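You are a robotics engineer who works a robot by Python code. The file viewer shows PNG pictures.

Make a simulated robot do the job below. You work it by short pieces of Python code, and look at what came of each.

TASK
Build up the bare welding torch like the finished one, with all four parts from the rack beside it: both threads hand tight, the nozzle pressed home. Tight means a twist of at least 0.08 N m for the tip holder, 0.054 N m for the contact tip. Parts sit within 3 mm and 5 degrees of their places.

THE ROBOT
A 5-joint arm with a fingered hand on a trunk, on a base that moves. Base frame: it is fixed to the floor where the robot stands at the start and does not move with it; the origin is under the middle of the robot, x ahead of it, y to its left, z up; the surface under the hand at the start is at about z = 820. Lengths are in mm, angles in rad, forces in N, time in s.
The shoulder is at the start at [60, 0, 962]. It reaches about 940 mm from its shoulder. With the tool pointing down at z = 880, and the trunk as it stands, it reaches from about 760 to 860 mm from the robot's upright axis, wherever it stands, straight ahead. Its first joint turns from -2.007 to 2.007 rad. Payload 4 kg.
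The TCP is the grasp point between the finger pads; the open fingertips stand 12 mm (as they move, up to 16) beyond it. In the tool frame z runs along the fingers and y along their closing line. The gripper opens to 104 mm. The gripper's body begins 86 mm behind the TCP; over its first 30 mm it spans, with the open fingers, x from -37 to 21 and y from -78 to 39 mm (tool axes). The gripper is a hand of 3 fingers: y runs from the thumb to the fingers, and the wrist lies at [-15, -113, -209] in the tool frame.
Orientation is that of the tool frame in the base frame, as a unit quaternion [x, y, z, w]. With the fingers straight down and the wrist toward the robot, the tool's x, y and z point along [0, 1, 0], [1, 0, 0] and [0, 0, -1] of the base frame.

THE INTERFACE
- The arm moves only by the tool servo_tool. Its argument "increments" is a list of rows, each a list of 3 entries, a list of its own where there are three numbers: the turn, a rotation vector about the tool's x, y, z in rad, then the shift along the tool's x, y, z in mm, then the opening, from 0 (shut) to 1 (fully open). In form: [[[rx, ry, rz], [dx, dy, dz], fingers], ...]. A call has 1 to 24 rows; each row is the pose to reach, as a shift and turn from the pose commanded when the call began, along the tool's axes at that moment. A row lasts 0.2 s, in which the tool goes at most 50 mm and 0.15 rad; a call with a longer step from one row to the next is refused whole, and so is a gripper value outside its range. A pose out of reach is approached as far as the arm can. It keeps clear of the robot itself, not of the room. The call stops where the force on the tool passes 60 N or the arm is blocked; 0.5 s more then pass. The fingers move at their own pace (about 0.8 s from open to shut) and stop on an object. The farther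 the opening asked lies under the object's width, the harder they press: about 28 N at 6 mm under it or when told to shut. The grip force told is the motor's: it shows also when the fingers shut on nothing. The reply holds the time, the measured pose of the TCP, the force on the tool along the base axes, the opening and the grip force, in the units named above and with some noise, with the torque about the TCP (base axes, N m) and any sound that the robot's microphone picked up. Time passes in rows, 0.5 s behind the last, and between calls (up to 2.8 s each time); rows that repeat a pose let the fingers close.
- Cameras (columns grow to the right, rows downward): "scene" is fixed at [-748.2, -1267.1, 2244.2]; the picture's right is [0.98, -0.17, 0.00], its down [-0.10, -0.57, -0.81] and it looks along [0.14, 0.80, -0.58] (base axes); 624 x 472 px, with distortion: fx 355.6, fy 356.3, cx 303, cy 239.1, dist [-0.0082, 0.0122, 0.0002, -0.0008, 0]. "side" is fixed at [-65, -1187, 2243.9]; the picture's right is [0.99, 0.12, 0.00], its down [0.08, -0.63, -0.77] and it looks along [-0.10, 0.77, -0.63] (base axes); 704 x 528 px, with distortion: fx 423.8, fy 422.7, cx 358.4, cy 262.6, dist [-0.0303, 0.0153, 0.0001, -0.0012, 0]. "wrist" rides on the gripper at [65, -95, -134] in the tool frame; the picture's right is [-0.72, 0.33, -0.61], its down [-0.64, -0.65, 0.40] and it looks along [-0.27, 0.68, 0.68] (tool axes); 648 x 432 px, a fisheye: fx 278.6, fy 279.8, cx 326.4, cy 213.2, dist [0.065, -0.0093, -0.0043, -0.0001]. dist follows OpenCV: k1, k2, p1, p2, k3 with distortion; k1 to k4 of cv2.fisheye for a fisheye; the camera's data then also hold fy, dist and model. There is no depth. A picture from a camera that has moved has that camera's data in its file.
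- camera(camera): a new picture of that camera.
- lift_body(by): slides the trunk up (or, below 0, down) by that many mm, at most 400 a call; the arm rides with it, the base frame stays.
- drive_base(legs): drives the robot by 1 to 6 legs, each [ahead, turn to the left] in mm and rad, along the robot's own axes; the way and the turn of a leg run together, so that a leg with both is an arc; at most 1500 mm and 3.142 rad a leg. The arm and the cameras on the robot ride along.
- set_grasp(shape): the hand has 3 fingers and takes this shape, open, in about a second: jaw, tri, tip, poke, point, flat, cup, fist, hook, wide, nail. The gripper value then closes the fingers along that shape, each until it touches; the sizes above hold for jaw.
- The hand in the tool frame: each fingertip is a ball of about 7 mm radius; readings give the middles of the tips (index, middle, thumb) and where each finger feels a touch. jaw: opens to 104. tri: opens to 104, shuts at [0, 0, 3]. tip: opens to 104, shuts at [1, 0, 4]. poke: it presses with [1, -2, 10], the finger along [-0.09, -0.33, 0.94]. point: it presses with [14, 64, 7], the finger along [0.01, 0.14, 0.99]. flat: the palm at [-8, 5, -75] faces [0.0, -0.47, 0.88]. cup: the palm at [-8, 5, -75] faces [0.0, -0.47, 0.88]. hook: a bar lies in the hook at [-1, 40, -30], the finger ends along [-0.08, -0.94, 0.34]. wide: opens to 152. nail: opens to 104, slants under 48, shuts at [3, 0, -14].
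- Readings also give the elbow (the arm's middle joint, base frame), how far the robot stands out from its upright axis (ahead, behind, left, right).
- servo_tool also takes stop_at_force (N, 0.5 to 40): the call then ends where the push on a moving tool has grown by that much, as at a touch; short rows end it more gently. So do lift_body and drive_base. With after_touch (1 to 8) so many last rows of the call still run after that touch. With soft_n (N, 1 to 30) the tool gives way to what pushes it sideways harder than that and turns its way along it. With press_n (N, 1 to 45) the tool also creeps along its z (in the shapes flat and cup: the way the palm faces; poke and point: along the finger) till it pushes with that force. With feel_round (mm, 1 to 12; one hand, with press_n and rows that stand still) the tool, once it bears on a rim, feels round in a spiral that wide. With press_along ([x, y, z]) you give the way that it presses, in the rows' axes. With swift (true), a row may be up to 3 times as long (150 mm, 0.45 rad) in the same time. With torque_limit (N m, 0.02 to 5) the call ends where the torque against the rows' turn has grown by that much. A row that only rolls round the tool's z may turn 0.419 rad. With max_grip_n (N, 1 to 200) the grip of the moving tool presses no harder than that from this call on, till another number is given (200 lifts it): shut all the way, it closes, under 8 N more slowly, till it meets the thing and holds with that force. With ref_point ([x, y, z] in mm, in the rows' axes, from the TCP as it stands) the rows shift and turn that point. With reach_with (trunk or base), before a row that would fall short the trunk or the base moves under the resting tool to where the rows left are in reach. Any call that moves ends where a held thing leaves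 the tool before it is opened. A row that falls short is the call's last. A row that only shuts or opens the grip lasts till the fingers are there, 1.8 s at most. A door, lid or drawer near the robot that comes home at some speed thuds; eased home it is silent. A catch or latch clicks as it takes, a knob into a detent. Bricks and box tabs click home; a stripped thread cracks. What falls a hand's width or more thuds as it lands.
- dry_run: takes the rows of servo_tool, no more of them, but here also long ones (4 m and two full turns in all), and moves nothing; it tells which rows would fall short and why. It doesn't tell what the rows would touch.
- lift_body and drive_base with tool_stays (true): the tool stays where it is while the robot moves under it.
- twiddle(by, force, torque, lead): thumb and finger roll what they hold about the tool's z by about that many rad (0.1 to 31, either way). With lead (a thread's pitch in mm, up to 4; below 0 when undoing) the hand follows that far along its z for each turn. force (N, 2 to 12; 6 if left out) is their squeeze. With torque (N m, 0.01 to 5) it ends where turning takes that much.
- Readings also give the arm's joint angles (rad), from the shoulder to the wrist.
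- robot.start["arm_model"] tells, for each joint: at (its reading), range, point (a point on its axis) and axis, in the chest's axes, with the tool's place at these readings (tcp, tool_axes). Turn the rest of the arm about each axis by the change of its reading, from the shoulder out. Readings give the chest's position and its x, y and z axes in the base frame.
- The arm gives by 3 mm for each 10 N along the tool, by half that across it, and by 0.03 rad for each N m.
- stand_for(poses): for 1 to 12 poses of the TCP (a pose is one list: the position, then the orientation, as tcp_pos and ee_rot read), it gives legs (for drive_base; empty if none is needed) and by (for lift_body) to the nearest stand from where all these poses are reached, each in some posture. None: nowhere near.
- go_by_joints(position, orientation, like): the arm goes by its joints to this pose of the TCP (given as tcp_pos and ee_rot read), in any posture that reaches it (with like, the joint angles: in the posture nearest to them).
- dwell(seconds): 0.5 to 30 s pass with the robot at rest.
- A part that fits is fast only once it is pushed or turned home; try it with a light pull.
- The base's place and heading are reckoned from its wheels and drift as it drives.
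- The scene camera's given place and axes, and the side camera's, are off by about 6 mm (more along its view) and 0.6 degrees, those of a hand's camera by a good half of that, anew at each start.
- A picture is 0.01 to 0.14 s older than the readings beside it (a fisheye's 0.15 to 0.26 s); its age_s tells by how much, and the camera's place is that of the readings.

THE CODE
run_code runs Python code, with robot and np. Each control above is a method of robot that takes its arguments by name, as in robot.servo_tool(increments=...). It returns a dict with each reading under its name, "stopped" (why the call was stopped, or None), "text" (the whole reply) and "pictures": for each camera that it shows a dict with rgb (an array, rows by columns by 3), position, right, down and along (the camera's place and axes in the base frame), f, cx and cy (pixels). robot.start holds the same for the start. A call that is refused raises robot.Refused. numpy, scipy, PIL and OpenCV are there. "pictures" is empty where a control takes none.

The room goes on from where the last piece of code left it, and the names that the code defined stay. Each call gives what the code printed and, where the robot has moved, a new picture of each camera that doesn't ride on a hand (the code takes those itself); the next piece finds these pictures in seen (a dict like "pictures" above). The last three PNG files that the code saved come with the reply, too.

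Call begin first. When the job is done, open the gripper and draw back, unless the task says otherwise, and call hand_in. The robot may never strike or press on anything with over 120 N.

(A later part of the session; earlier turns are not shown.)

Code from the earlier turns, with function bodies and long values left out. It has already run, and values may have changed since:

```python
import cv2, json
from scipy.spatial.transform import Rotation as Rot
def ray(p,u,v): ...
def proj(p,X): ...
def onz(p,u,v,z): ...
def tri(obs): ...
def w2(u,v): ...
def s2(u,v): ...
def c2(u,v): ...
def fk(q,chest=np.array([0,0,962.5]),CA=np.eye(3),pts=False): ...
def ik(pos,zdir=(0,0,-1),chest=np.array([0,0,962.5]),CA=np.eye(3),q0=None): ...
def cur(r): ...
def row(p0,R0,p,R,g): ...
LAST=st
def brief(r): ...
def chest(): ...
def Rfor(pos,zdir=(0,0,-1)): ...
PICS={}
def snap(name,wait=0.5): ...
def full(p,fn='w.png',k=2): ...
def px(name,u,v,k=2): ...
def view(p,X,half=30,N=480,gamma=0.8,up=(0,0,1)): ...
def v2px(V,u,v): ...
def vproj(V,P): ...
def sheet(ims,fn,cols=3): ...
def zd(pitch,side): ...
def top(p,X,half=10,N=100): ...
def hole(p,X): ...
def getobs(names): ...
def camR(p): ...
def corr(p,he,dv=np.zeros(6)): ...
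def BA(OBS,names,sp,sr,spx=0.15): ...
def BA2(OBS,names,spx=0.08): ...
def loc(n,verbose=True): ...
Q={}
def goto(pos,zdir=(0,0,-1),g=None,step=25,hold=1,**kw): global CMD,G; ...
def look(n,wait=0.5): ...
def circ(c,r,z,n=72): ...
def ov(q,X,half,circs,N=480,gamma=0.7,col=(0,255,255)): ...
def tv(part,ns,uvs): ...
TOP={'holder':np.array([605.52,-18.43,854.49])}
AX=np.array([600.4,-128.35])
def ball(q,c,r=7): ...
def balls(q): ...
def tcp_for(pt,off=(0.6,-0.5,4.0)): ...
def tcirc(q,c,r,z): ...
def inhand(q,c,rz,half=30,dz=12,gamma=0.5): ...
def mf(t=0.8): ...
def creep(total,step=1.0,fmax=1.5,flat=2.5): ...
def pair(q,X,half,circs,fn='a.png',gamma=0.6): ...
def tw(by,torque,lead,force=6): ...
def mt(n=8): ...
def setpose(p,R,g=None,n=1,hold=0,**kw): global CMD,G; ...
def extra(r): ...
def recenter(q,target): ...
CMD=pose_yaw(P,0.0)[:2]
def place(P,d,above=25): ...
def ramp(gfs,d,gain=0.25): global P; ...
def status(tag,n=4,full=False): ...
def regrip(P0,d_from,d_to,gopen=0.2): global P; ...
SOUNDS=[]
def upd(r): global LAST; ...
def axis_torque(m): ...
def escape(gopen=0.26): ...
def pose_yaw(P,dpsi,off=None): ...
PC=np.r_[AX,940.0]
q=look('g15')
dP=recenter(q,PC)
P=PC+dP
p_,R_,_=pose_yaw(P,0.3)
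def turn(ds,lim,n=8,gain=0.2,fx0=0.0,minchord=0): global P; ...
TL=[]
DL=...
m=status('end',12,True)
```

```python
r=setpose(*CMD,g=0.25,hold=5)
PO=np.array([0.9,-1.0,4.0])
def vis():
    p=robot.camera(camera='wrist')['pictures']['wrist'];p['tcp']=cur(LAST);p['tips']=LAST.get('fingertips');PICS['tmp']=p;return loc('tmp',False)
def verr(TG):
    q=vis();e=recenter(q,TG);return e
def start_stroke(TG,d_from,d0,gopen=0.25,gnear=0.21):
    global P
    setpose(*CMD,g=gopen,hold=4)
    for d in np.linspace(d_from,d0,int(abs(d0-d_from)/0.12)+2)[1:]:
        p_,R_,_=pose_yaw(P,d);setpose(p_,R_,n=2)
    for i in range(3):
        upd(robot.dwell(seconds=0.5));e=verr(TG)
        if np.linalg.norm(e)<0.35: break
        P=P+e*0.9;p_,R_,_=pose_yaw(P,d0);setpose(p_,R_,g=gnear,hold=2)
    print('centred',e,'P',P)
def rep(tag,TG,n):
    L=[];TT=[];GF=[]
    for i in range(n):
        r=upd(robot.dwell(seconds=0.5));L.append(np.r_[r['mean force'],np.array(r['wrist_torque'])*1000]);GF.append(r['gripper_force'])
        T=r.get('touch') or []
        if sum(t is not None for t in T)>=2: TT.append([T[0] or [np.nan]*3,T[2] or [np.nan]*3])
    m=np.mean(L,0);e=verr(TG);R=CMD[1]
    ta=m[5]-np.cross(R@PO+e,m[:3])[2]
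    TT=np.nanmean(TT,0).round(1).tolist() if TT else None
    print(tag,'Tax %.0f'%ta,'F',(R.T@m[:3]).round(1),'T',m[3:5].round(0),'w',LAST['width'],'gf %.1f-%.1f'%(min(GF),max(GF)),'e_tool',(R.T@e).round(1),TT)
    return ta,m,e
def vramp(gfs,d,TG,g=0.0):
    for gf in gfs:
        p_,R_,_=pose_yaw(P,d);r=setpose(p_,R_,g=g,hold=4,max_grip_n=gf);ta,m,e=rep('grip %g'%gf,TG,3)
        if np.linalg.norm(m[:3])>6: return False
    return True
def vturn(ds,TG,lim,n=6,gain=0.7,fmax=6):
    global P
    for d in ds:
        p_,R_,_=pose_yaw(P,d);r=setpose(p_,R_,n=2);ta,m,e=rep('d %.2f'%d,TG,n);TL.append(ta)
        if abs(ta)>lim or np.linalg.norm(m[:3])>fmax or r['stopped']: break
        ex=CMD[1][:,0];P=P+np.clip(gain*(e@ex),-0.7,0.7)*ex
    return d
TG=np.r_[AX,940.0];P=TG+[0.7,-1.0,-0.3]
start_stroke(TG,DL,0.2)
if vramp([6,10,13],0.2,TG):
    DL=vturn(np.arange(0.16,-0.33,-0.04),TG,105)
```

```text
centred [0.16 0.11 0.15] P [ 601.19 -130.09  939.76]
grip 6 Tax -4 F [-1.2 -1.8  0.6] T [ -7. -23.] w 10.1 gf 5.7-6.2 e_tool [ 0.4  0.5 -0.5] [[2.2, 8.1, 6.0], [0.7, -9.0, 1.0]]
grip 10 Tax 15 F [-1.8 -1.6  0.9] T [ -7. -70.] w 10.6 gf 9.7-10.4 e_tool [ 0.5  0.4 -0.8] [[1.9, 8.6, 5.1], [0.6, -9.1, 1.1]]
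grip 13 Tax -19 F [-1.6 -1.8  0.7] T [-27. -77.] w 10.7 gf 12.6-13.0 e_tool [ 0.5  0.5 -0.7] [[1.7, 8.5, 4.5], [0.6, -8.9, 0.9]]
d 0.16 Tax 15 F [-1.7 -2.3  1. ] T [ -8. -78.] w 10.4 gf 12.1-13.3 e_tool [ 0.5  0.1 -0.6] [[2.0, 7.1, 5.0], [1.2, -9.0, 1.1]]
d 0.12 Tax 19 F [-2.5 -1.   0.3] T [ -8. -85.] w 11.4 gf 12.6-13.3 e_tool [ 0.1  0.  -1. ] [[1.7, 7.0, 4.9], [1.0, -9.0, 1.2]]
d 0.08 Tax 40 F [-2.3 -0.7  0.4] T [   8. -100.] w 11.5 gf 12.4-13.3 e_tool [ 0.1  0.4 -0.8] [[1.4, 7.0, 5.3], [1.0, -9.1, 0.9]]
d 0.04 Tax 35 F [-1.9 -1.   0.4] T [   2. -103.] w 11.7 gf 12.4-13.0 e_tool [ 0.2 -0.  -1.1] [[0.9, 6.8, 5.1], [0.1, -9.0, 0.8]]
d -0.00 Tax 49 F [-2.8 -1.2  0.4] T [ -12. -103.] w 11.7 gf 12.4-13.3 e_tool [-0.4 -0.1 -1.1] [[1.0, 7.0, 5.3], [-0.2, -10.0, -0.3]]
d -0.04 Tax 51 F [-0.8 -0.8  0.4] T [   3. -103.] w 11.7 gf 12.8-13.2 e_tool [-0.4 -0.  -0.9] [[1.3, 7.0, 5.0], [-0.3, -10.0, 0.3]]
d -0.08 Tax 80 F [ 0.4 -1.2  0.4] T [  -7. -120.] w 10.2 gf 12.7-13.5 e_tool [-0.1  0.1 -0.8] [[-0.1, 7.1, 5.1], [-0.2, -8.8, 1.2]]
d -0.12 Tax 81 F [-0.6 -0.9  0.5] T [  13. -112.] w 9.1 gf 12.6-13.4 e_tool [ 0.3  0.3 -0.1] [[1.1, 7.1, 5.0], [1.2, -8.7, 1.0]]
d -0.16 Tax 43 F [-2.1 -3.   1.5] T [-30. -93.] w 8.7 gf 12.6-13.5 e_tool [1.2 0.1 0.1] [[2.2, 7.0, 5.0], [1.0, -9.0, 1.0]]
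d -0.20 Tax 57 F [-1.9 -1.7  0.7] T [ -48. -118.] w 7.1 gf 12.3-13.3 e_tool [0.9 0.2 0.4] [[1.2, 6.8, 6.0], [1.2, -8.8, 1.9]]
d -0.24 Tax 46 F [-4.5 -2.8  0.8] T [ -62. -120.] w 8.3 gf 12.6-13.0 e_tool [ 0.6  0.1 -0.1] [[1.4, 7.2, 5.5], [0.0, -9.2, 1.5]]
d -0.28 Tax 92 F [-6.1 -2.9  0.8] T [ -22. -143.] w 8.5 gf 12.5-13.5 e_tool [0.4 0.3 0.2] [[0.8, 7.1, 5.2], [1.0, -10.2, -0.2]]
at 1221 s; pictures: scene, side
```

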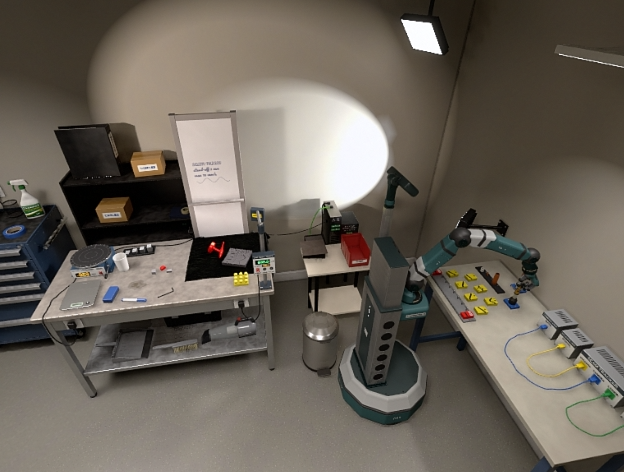

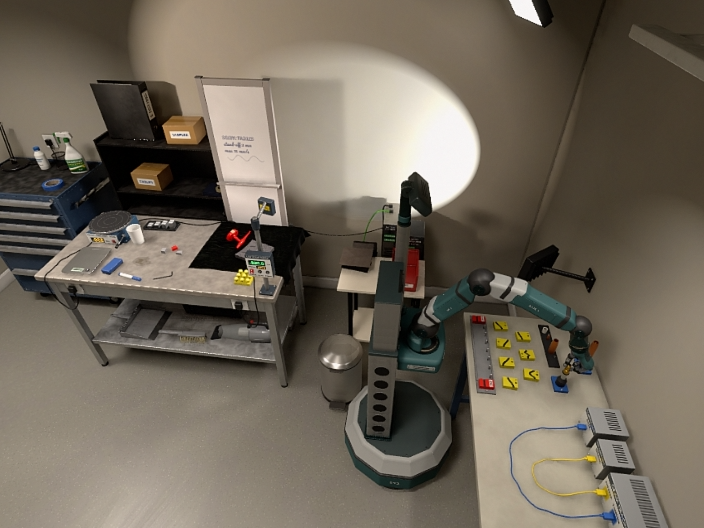

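```python
rep('hold',TG,20)
P=P-0.8*CMD[1][:,0]
p_,R_,_=pose_yaw(P,DL);setpose(p_,R_);rep('eased',TG,8)
DL=vturn(np.arange(-0.31,-0.45,-0.03),TG,112,n=8,gain=0.0,fmax=7.5)
rep('hold',TG,16)
```

```text
hold Tax 73 F [-6.4 -2.8  0.6] T [ -47. -156.] w 9.2 gf 12.5-13.6 e_tool [0.4 0.2 0.1] [[1.1, 7.0, 5.1], [1.0, -10.1, -0.2]]
eased Tax 104 F [-5.  -2.3  0.5] T [ -34. -160.] w 9.5 gf 12.4-13.2 e_tool [0.7 0.2 0.1] [[0.9, 6.9, 5.1], [2.0, -9.9, -1.0]]
d -0.31 Tax 103 F [-5.6 -2.   0.3] T [ -30. -154.] w 9.6 gf 12.4-13.2 e_tool [ 0.9  0.1 -0.1] [[1.1, 7.0, 5.0], [1.8, -9.9, 0.1]]
d -0.34 Tax 77 F [-3.4 -2.7  0.8] T [ -68. -149.] w 9.8 gf 12.6-13.4 e_tool [ 0.7  0.1 -0.2] [[1.0, 7.0, 5.2], [2.1, -10.1, -0.2]]
d -0.37 Tax 41 F [-1.4 -3.8  1.5] T [ -64. -134.] w 9.7 gf 12.3-13.3 e_tool [0.1 0.2 0.3] [[1.1, 7.0, 4.8], [1.1, -9.9, -0.4]]
d -0.40 Tax 26 F [-1.  -4.1  1.7] T [ -74. -102.] w 9.2 gf 12.6-13.3 e_tool [-0.7  0.3  0.3] [[0.9, 7.1, 5.2], [-0.2, -10.0, -1.1]]
d -0.43 Tax 26 F [-0.8 -3.7  1.5] T [ -64. -110.] w 10.0 gf 12.6-13.7 e_tool [-0.3 -0.  -0.4] [[0.5, 6.7, 5.1], [0.8, -9.7, -0.5]]
hold Tax 18 F [-0.1 -3.1  1.3] T [-71. -84.] w 10.0 gf 12.5-13.6 e_tool [-0.3 -0.  -0.4] [[-0.0, 7.2, 4.9], [-0.2, -9.2, 1.0]]
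at 1268 s; pictures: scene, side
```

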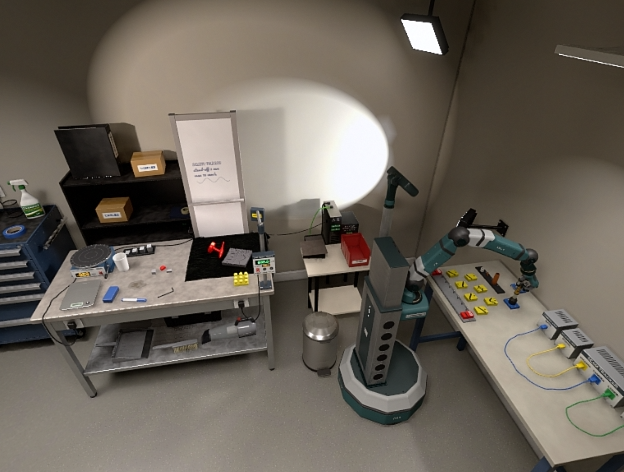

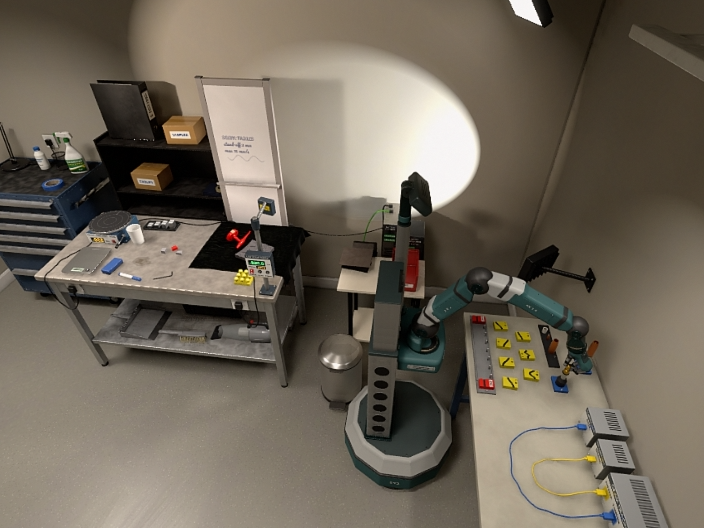

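```python
q=look('g16');t,R=q['T'];print('rot err',Rot.from_matrix(R@CMD[1].T).as_rotvec());print(LAST['text'])
im1=ov(q,[*AX,940],35,[circ(AX,7,952.3)],600,0.5)
r=setpose(*CMD,g=0.26,hold=5);r=setpose(CMD[0]+[0,0,35],CMD[1],n=5,stop_at_force=4)
goto((545,-185,985));r=goto((545,-185,925),zd(0.5,0));q2=look('s5')
sheet([im1]+[view(Q[n],[*AX,936],25,600,0.7)[0] for n in ('s2','s5')],'a.png',3)
```

```text
g16 DFB vis [ 601.41 -130.61  942.89] sd [0.15 0.15 0.24] z [-187.29  343.16] read [ 601.  -131.2  942. ] cmd [ 602.41 -131.64  942.96] cost 4.9
rot err [-0.   -0.01  0.  ]
clock: 1268.0
tcp_pos: [601.0, -131.2, 942.0]
ee_rot: [0.892, 0.405, -0.015, -0.199]
contact_force: [-2.5, 3.1, -0.4]
mean force: [-2.69, 2.42, 0.0]
wrist_torque: [-0.05, -0.11, 0.01]
width: 10.0
gripper_force: 12.7
shape: tip
fingertips: [[0.9, 10.5, 2.7], [-8.7, -3.0, -57.6], [-0.8, -13.7, 3.6]]
touch: [[-0.6, 7.1, 5.3], -, [-0.1, -9.3, 1.7]]
joint angles: [0.29, 0.391, 0.0, 1.529, 0.0, 0.923, 0.473]
elbow: [216.0, -48.7, 1258.3]
trunk travel left (down, up): [-475.0, 515.0]
robot x, y, heading: [-0.4, -0.1, 0.002]
stands out: [658.0, 286.0, 326.0, 326.0]
chest position: [-0.8, 0.9, 962.0]
chest axes: [[1.0, 0.0, 0.0001], [0.0, 1.0, -0.0003], [-0.0001, 0.0003, 1.0]]
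s5 B vis [ 544.22 -183.29  924.41] sd [0.23 0.12 0.53] z [480.85  -0.42] read [ 544.1 -182.6  924.7] cmd [ 545. -185.  925.] cost 1.9
at 1276 s; pictures: scene, side, a.png
```

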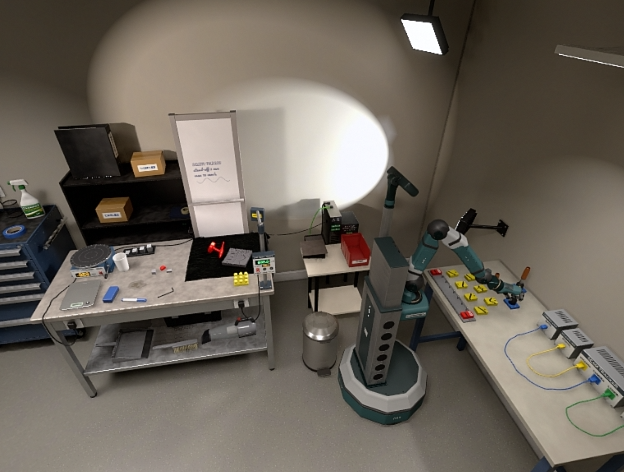

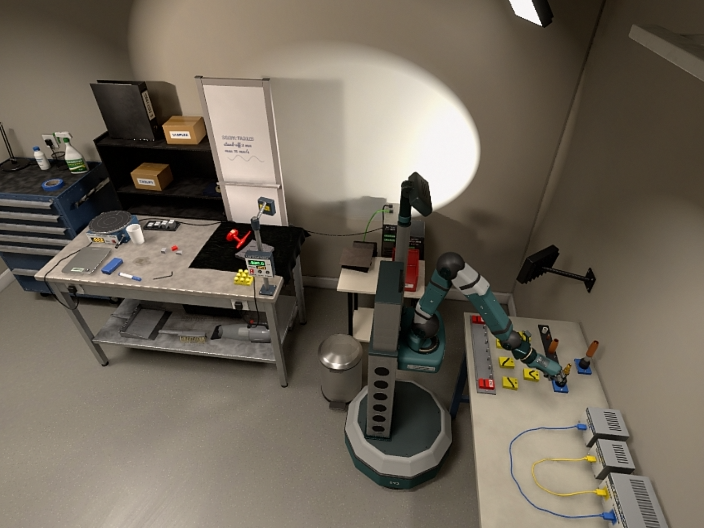

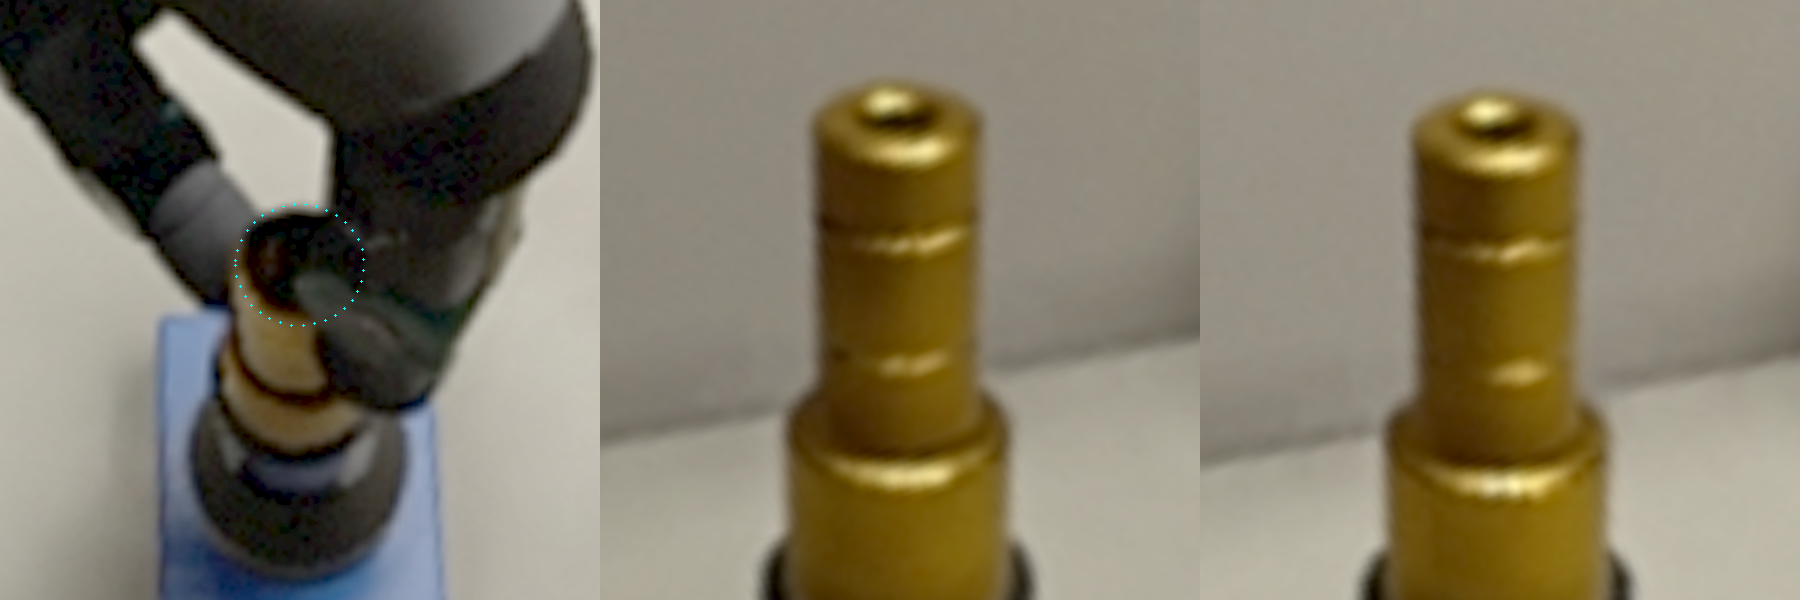

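```python
PHI=0.0
goto((530,-150,990));goto((540,0,980));upd(robot.set_grasp(shape='tri'));G=1.0;setpose(*CMD,g=0.36,hold=5,max_grip_n=8)
PO=np.array([0.0,0.2,4.0])
Df=TOP['diff'];TG=np.r_[Df[:2],839.5]
goto(tcp_for([Df[0]-20,Df[1],960],PO))
goto(tcp_for([*Df[:2],875],PO),step=12,stop_at_force=3);q=look('d0');e=recenter(q,[*Df[:2],875]);print(e)
P=TG+e
r=goto(tcp_for(P,PO),step=5,stop_at_force=3);brief(r);q=look('d1');print(recenter(q,TG))
def balls3(q):
    t,R=q['T'];return [ball(q,t+R@np.array(q['tips'][i])) for i in (0,1,2)]
sheet([ov(Q['d0'],Df,35,[circ(Df,10,Df[2])],600,0.5),ov(q,Df,35,[circ(Df,10,Df[2])]+balls3(q),600,0.5)],'a.png',2)
```

```text
d0 D vis [594.9  145.85 878.  ] sd [0.11 0.26 0.51] z [-2.77 -0.2 ] read [593.8 145.9 877.6] cmd [596.4  144.91 879.  ] cost 1.5
[ 1.51 -0.94  1.  ]
{'stopped': None, 'tcp_pos': [597.1, 145.0, 845.1], 'ee_rot': [0.618, 0.786, -0.001, -0.001], 'contact_force': [0.5, 0.5, -0.3], 'wrist_torque': [0.01, 0.0, 0.0], 'width': 36.7, 'gripper_force': 0.0, 'fingertips': [[8.1, 26.5, 4.8], [-9.2, 24.9, 3.9], [-0.3, -26.7, 3.2]]}
d1  vis [596.67 144.36 844.68] sd [0.57 0.57 0.57] z [-2.3  -0.57] read [597.  144.9 845.1] cmd [597.91 143.98 844.5 ] cost 1.2
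[-0.26  0.55 -1.18]
at 1294 s; pictures: scene, side, a.png
```

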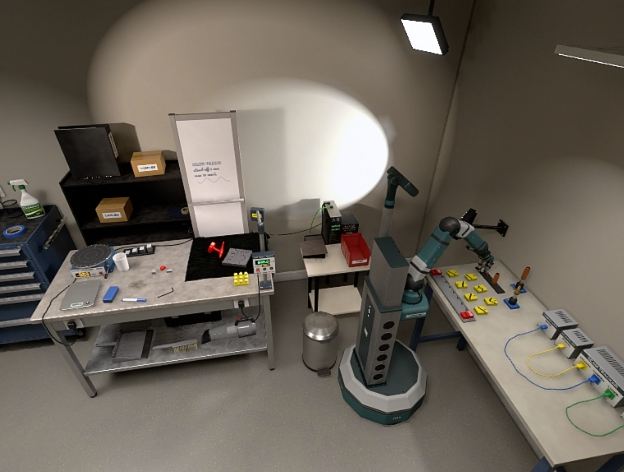

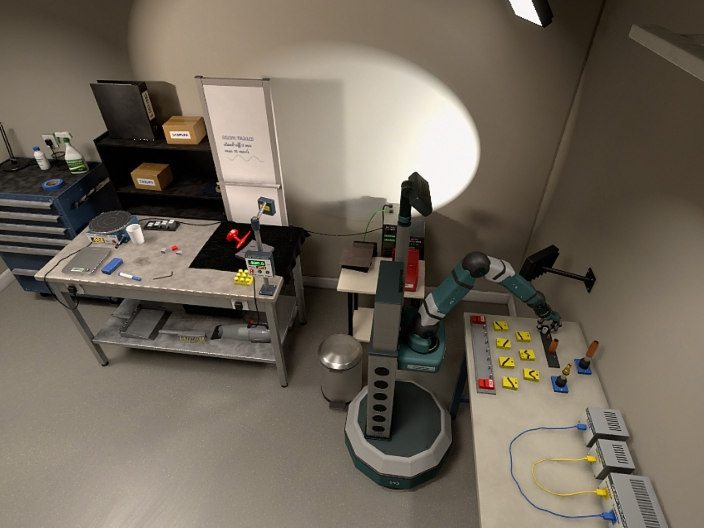

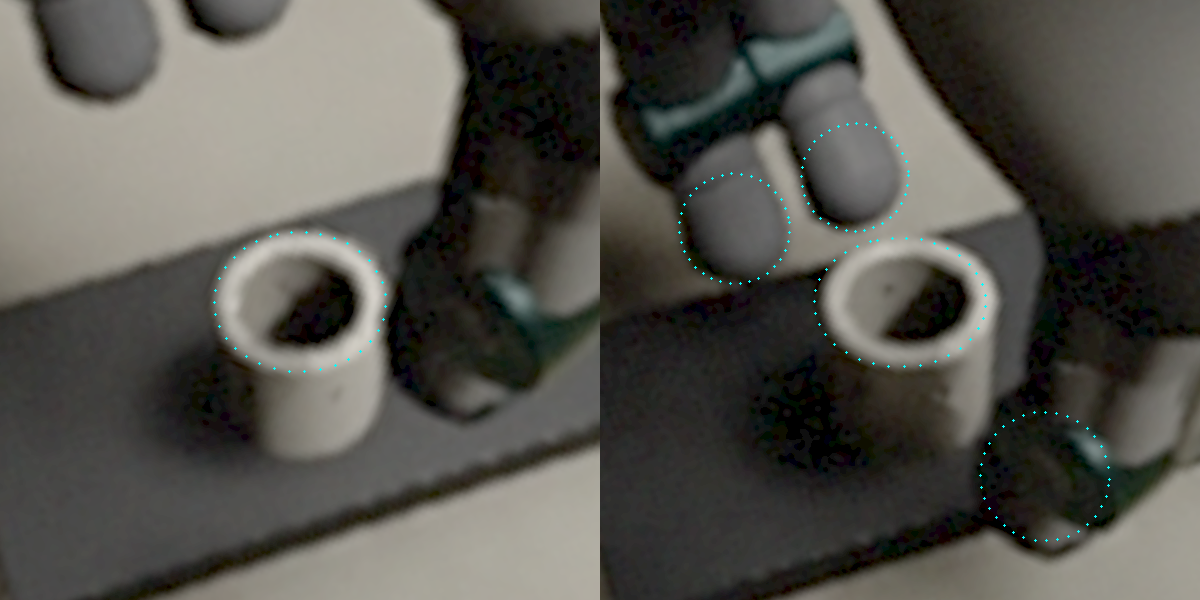

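```python
setpose(CMD[0]+[-0.5,-0.3,-1.0],CMD[1],g=0.27,hold=4)
r=setpose(*CMD,g=0.0,hold=6,max_grip_n=7);m=status('held',3,True)
q=look('d2');im0=ov(q,Df,30,[circ(Df,10,Df[2])],600,0.5)
r=goto(CMD[0]+[0,0,16],step=3,stop_at_force=6);m=status('up',1,True)
r=goto(CMD[0]+[0,0,110],step=15);
r=goto([560,0,1000],step=18);r=goto([560,-175,1000],step=18);q=look('d3');m=status('there',4,True)
sheet([im0,ov(q,q['T'][0]-[0,0,6],25,[],600,0.6),ov(q,q['T'][0]-[0,0,6],25,[tcirc(q,(0,0.2),10,-2.6),tcirc(q,(0,0.2),10,16.2)],600,0.6)],'a.png',3)
```

```text
held Ftool [-0.31  0.15 -0.09] T [ -3.   7. -17.] w 11.9 6.5 tips [[8.6, 12.3, 4.7], [-9.2, 12.3, 4.2], [-0.8, -14.8, 3.0]] touch [[5.8, 7.8, 4.1], [-5.4, 7.7, 3.8], [0.0, -8.6, 2.6]]
d2  vis [596.24 145.01 843.4 ] sd [0.57 0.57 0.57] z [-3.06  0.48] read [596.4 145.4 843.7] cmd [597.41 143.68 843.5 ] cost 1.0
up Ftool [0.06 0.33 0.33] T [ 10. -40.  20.] w 13.1 6.8 tips [[8.6, 12.3, 4.7], [-9.2, 12.3, 4.2], [0.6, -14.9, 3.4]] touch [[5.7, 8.3, 4.3], [-5.9, 7.8, 3.6], [0.9, -8.7, 2.9]]
d3 FBG vis [ 559.05 -173.28  999.27] sd [0.19 0.18 0.26] z [ 2.8  -0.45] read [ 558.8 -173.1  999.6] cmd [ 560. -175. 1000.] cost 1.8
there Ftool [-0.08  0.09 -0.01] T [10.  8. -8.] w 13.6 7.1 tips [[8.6, 12.3, 4.7], [-9.2, 12.3, 4.2], [-1.2, -14.4, 1.8]] touch [[6.1, 8.6, 4.3], [-5.3, 8.2, 4.4], [-0.3, -9.3, 1.8]]
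at 1311 s; pictures: scene, side, a.png
```

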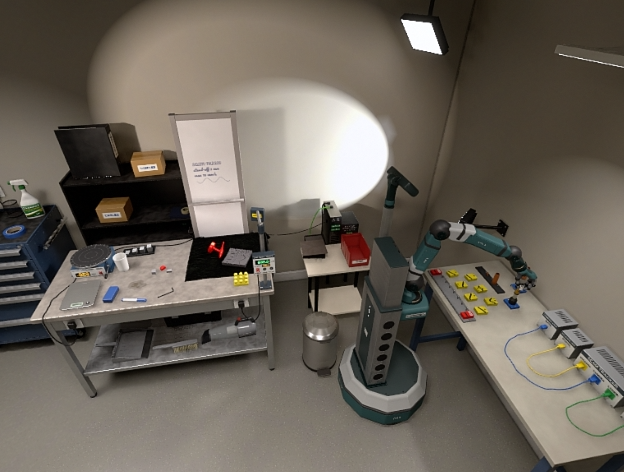

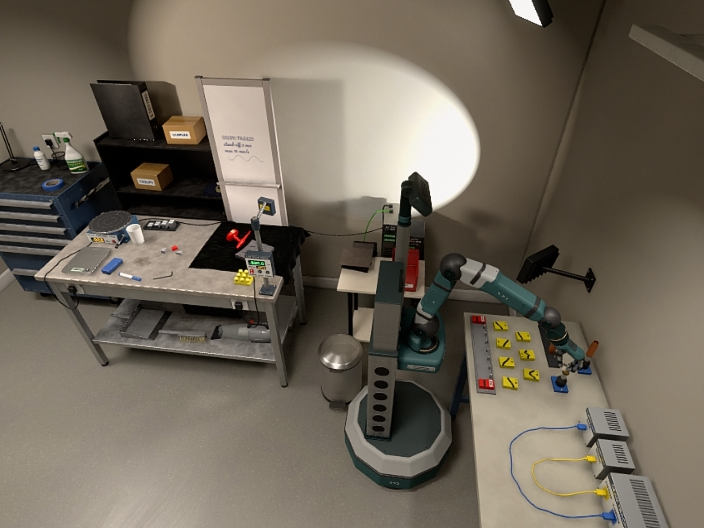

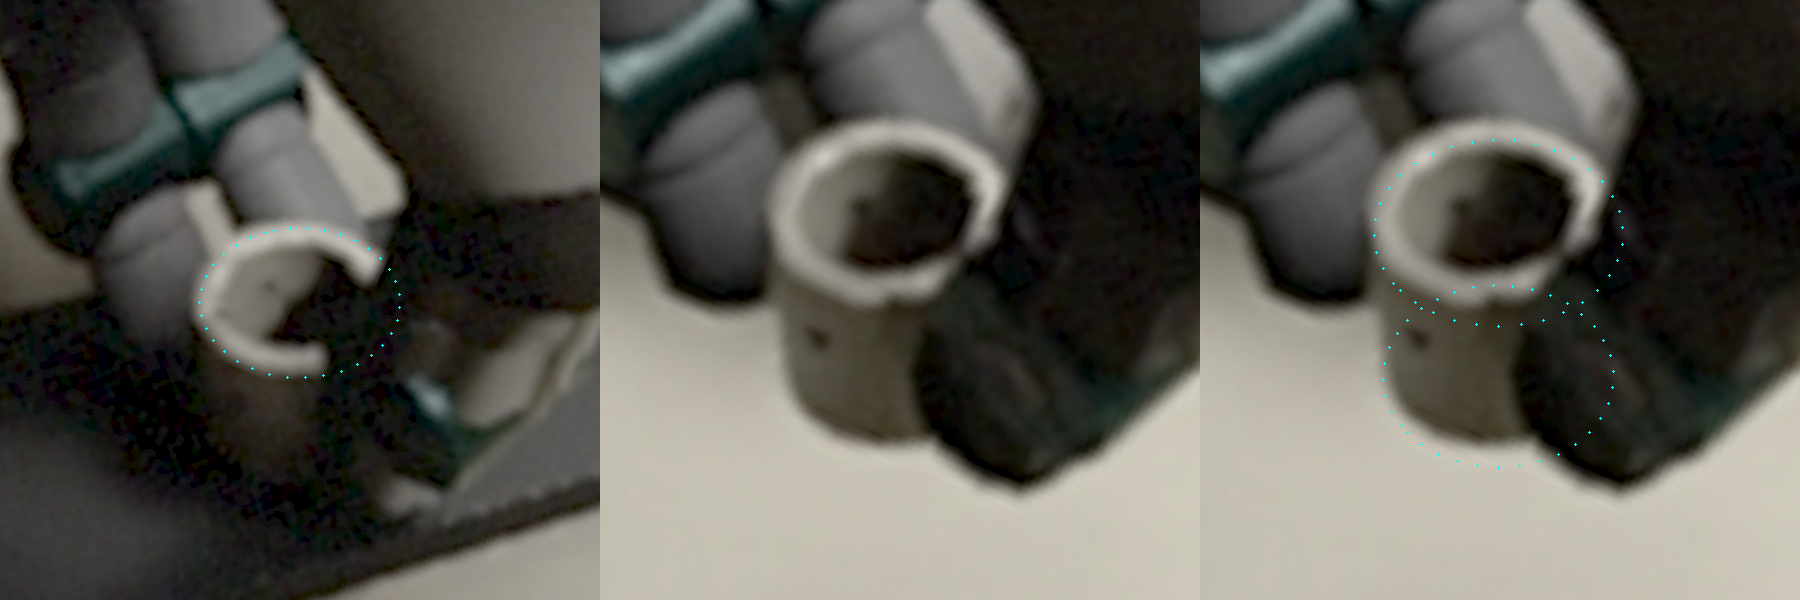

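```python
def tov(q,c,rz,half=25,dz=6,gamma=0.5,N=600):
    t,R=q['T'];im,V=view(q,t+R@[0,0,dz],half,N,gamma,up=-R[:,2]);im=im.copy()
    for r,z in rz:
        for u in vproj(V,tcirc(q,c,r,z))[::2]: cv2.circle(im,(int(round(u[0])),int(round(u[1]))),1,(0,255,255),-1)
    return im
sheet([tov(Q[n],(0.25,0.55),[(10,-4.5),(10,14.3)]) for n in ('d1','d2','d3')],'a.png',3)
```

```text
at 1311 s; pictures: a.png
```

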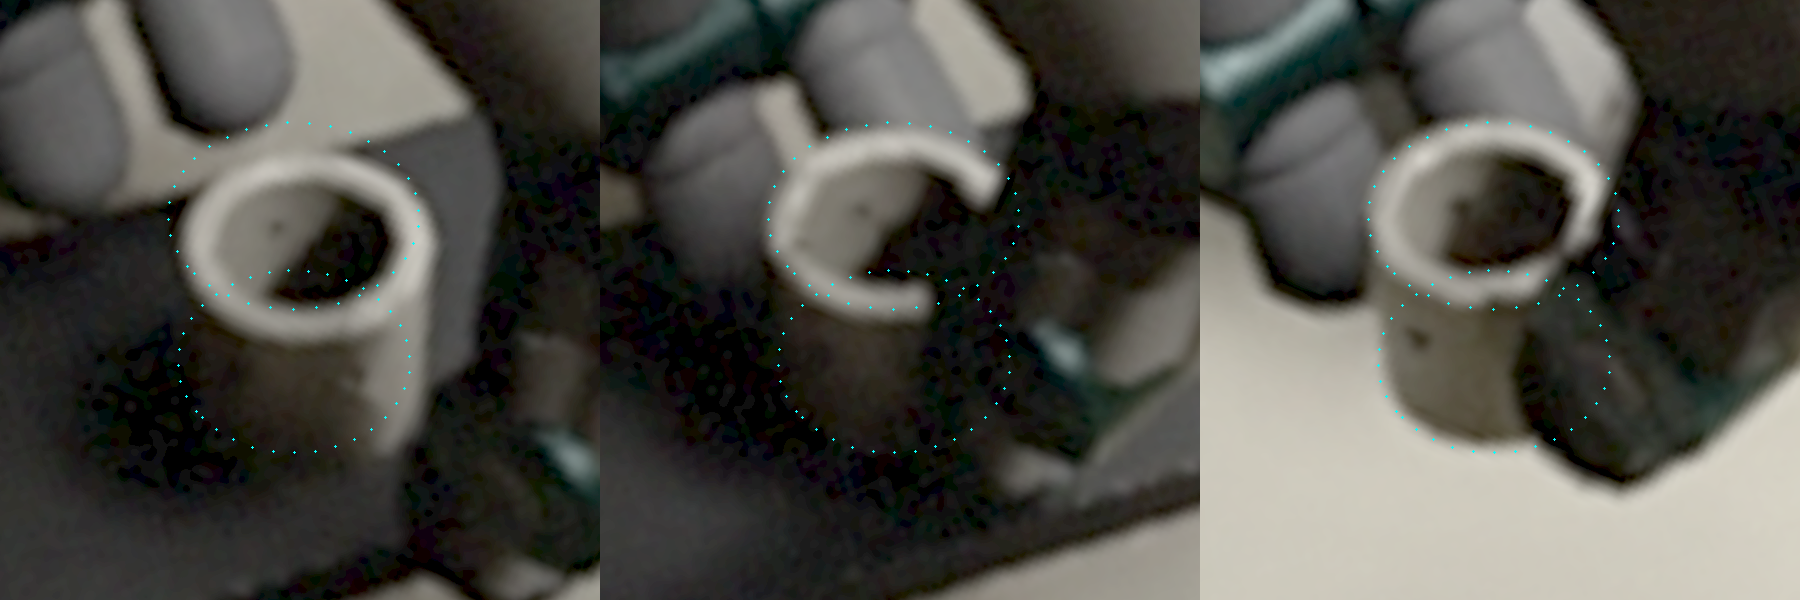

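```python
OFF=np.array([0.25,0.7,14.0]);PO=OFF.copy()
def over(z,step=8):
    global P
    TG=np.r_[AX,z];P=np.r_[P[:2],z+DZ];r=goto(tcp_for(P,PO),step=step,stop_at_force=3);return TG
P=np.r_[AX+[1.0,-1.6],975];DZ=0.7
over(975,15);TG=over(957,5)
for i in range(3):
    upd(robot.dwell(seconds=0.5));e=verr(TG);print(e)
    if np.linalg.norm(e[:2])<0.25: break
    P=P+np.r_[e[:2],0];goto(tcp_for(P,PO))
q=look('d4')
pair(q,[*AX,955],28,[circ(AX,7,952.3),circ(AX,10,957),circ(AX,10,976),circ(AX,9.5,923.5)])
```

```text
[-0.09  0.16 -0.68]
d4 FB vis [ 599.8  -128.66  971.8 ] sd [0.16 0.17 0.25] z [-1.17  3.87] read [ 600.3 -128.5  971.7] cmd [ 600.66 -130.01  971.7 ] cost 1.9
at 1316 s; pictures: scene, side, a.png
```

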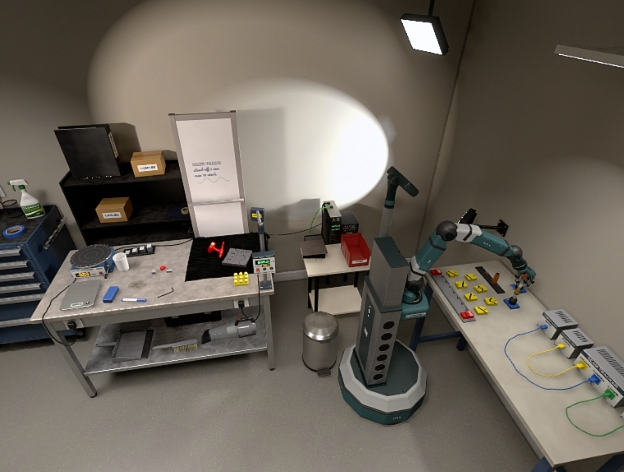

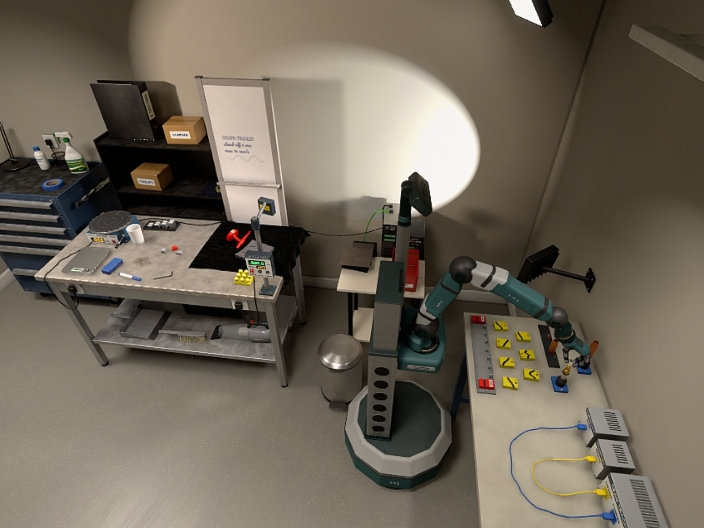

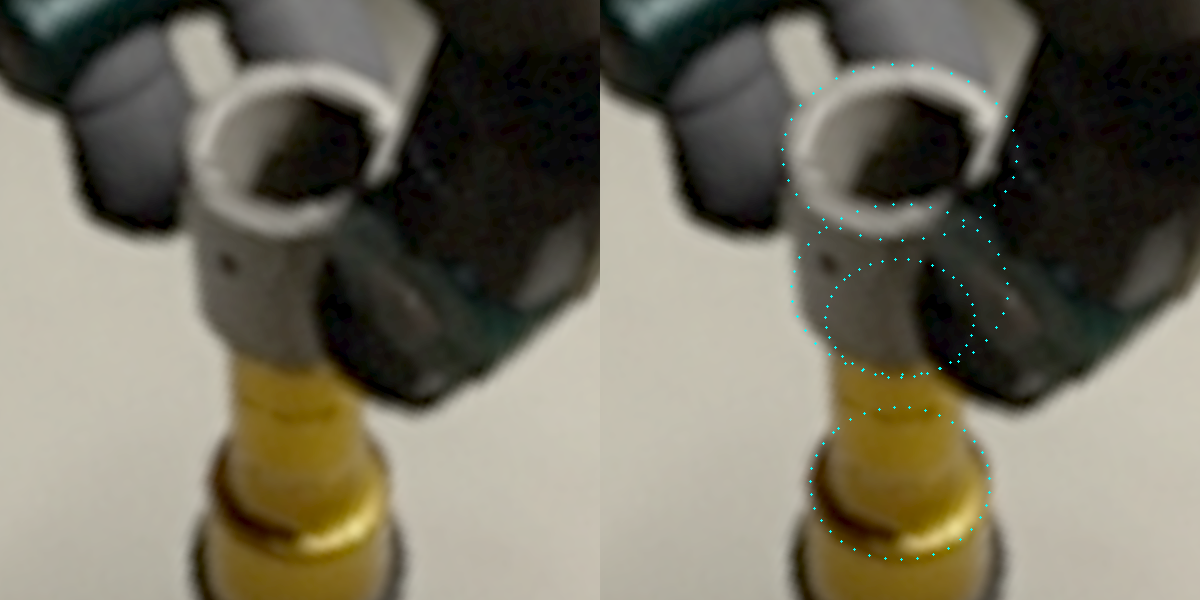

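```python
def creep(total,step=1.0,fmax=1.5,flat=2.5,gain=0.0):
    d=0
    while d<total-1e-6:
        r=goto(CMD[0]-[0,0,step],step=2,hold=0);d+=step;f=mf()
        t,R=vis()['T']
        print('foot',t+R@PO,'F',f,'w',LAST['width'],LAST['gripper_force'])
        if f[2]>fmax or np.hypot(*f[:2])>flat or r['stopped']: break
        if gain and np.hypot(*f[:2])>0.6: goto(CMD[0]+np.r_[np.clip(gain*f[:2],-.5,.5),0],hold=0)
    return d
goto(CMD[0]-[0,0,3],step=2)
d=creep(8,1.0,gain=0.2)
q=look('d5');pair(q,[*AX,950],28,[circ(AX,7,952.3),circ(AX,9.5,923.5)])
```

```text
foot [ 600.73 -128.51  954.44] F [ 0.12 -0.14 -0.12] w 13.3 6.9
foot [ 600.9  -128.45  953.11] F [ 0.22  0.15 -0.09] w 12.7 7.2
foot [ 600.79 -128.41  952.03] F [-0.18  0.03 -0.16] w 12.6 6.6
foot [ 600.81 -128.43  951.13] F [-0.13 -0.54 -0.18] w 12.6 7.0
foot [ 600.88 -128.31  950.15] F [ 0.2  -0.14  0.  ] w 12.6 7.3
foot [ 601.03 -128.32  948.89] F [-0.05  0.27 -0.15] w 12.6 7.4
foot [ 600.9  -128.46  947.68] F [0.17 0.03 0.1 ] w 12.6 7.1
foot [ 600.49 -128.21  946.93] F [-0.05  0.15  0.13] w 12.6 6.9
d5 FB vis [ 599.77 -128.34  960.95] sd [0.15 0.16 0.24] z [-1.55  4.44] read [ 600.9 -128.4  960.9] cmd [ 600.66 -130.01  960.7 ] cost 3.8
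at 1327 s; pictures: scene, side, a.png
```

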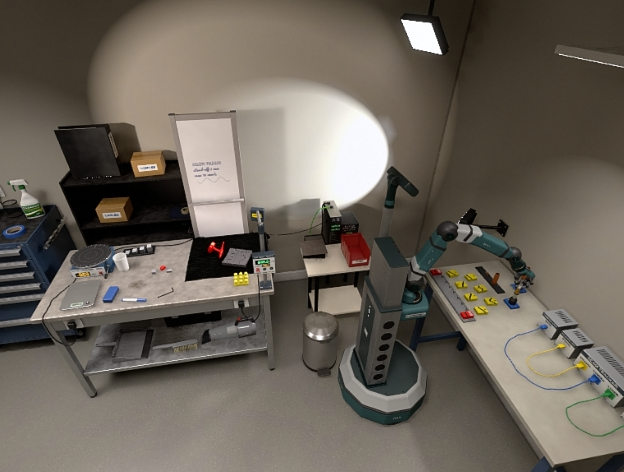

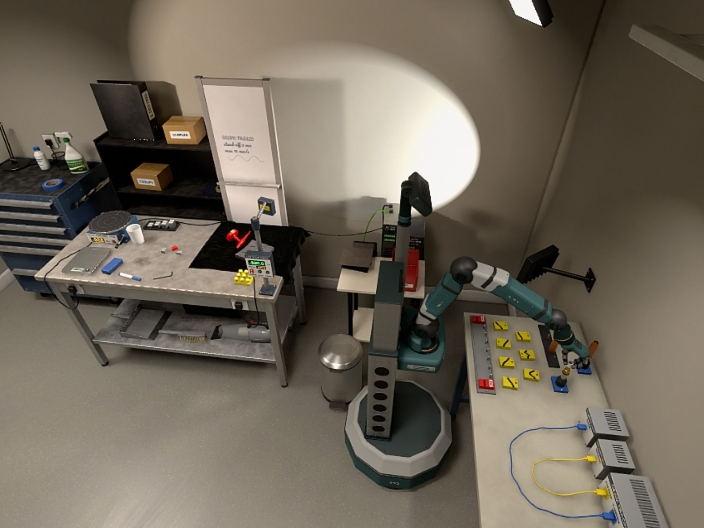

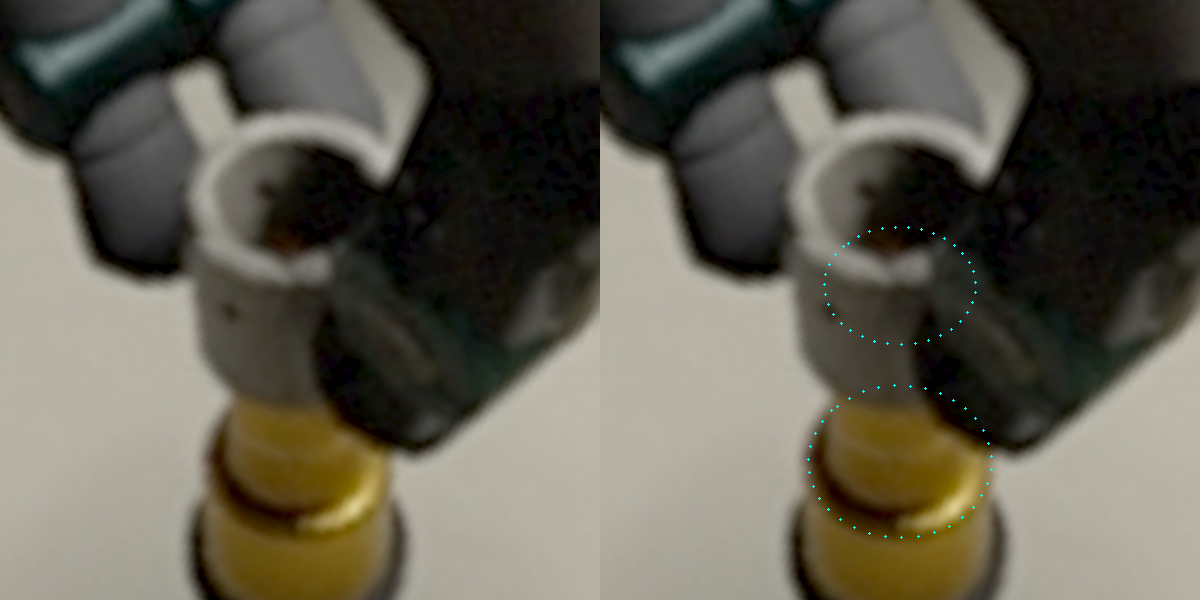

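```python
d=creep(20,2.0,fmax=2.0,gain=0.2)
if d>=20: d=creep(7,1.0,fmax=2.0,gain=0.2)
q=look('d6');pair(q,[*AX,935],28,[circ(AX,7,952.3),circ(AX,10,924),circ(AX,10,943)])
```

```text
foot [ 600.51 -128.12  945.01] F [ 0.07 -0.02  0.  ] w 12.6 6.9
foot [ 600.5  -128.04  943.55] F [-0.3   0.08  0.11] w 12.6 7.2
foot [ 600.56 -128.17  940.87] F [ 0.06 -0.27 -0.07] w 12.6 6.7
foot [ 600.59 -128.08  939.54] F [ 0.07 -0.04 -0.08] w 13.5 7.0
foot [ 600.68 -128.1   937.39] F [-0.28  0.02  0.02] w 12.2 7.3
foot [ 600.62 -128.25  935.35] F [ 0.13 -0.57 -0.23] w 11.7 6.4
foot [ 600.58 -128.23  932.93] F [-0.69 -0.38  0.26] w 11.8 7.3
foot [ 600.43 -128.21  931.15] F [-0.65 -0.15 -0.07] w 11.8 6.5
foot [ 600.38 -128.33  928.84] F [-0.62 -0.28  0.41] w 11.9 7.0
foot [ 600.32 -128.14  927.03] F [-0.07 -0.42  0.13] w 11.9 6.6
foot [ 600.26 -128.03  926.71] F [-0.14 -0.05  1.73] w 11.0 7.3
foot [ 599.93 -128.52  926.1 ] F [0.4  0.17 1.98] w 13.4 6.5
foot [ 600.01 -128.58  925.52] F [0.2  0.22 3.94] w 13.8 7.3
d6 FB vis [ 599.24 -128.71  939.52] sd [0.13 0.14 0.22] z [1.74 4.4 ] read [ 600.2 -128.7  939.1] cmd [ 600.27 -130.17  937.7 ] cost 4.0
at 1345 s; pictures: scene, side, a.png
```

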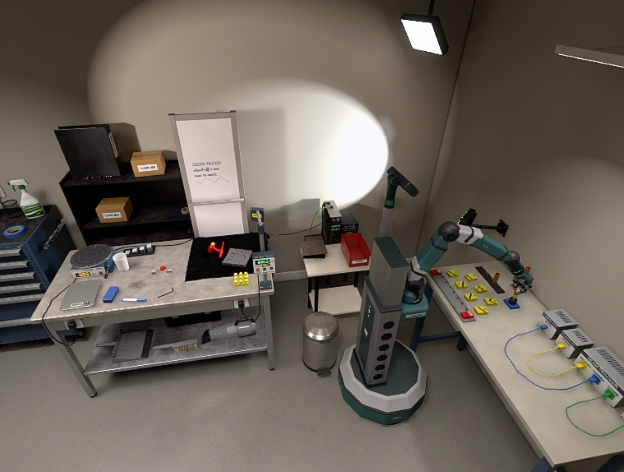

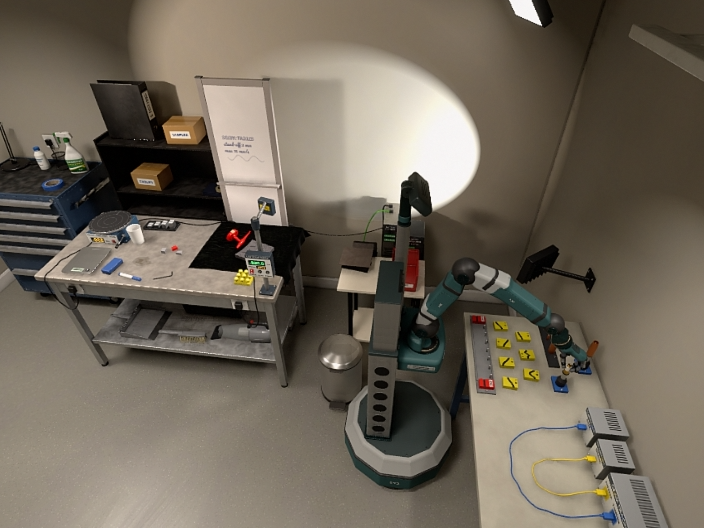

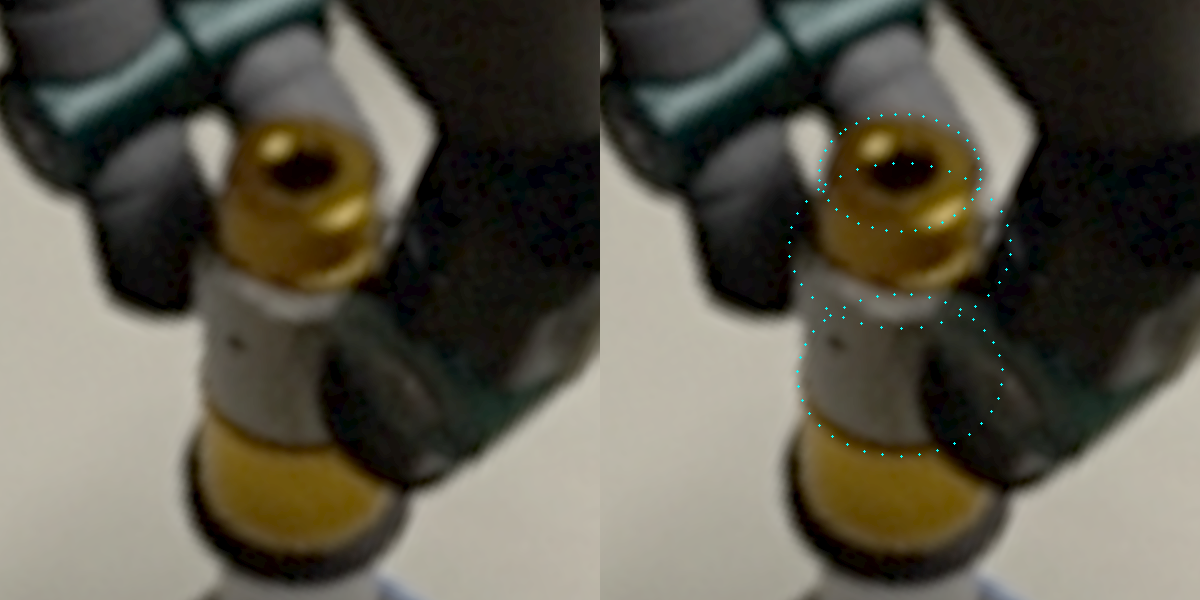

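```python
r=setpose(CMD[0]+[0,0,0.8],CMD[1]);r=setpose(*CMD,g=0.33,hold=5);r=setpose(CMD[0]+[0,0,45],CMD[1],n=8,stop_at_force=3);brief(r)
goto((545,-185,990));r=goto((545,-185,925),zd(0.5,0));q2=look('s6')
goto((520,-170,940),zd(0.3,-0.3));q1=look('s7')
sheet([view(Q[n],[*AX,936],25,600,0.7)[0] for n in ('s5','s6','s7')],'a.png',3)
```

```text
{'stopped': None, 'tcp_pos': [599.8, -126.5, 984.1], 'ee_rot': [0.794, 0.608, 0.002, -0.002], 'contact_force': [0.3, -0.4, -0.3], 'wrist_torque': [0.01, 0.03, 0.04], 'width': 35.1, 'gripper_force': 0.0, 'fingertips': [[9.3, 23.9, 4.1], [-9.0, 25.3, 4.4], [0.7, -24.8, 3.1]]}
s6 B vis [ 543.83 -183.42  925.3 ] sd [0.23 0.12 0.53] z [481.05  -1.66] read [ 543.7 -183.9  926.1] cmd [ 545. -185.  925.] cost 2.1
s7 BE vis [ 518.34 -168.88  939.91] sd [0.11 0.12 0.14] z [ 285.28 -284.5 ] read [ 518.2 -169.2  940.2] cmd [ 520. -170.  940.] cost 1.0
at 1356 s; pictures: scene, side, a.png
```

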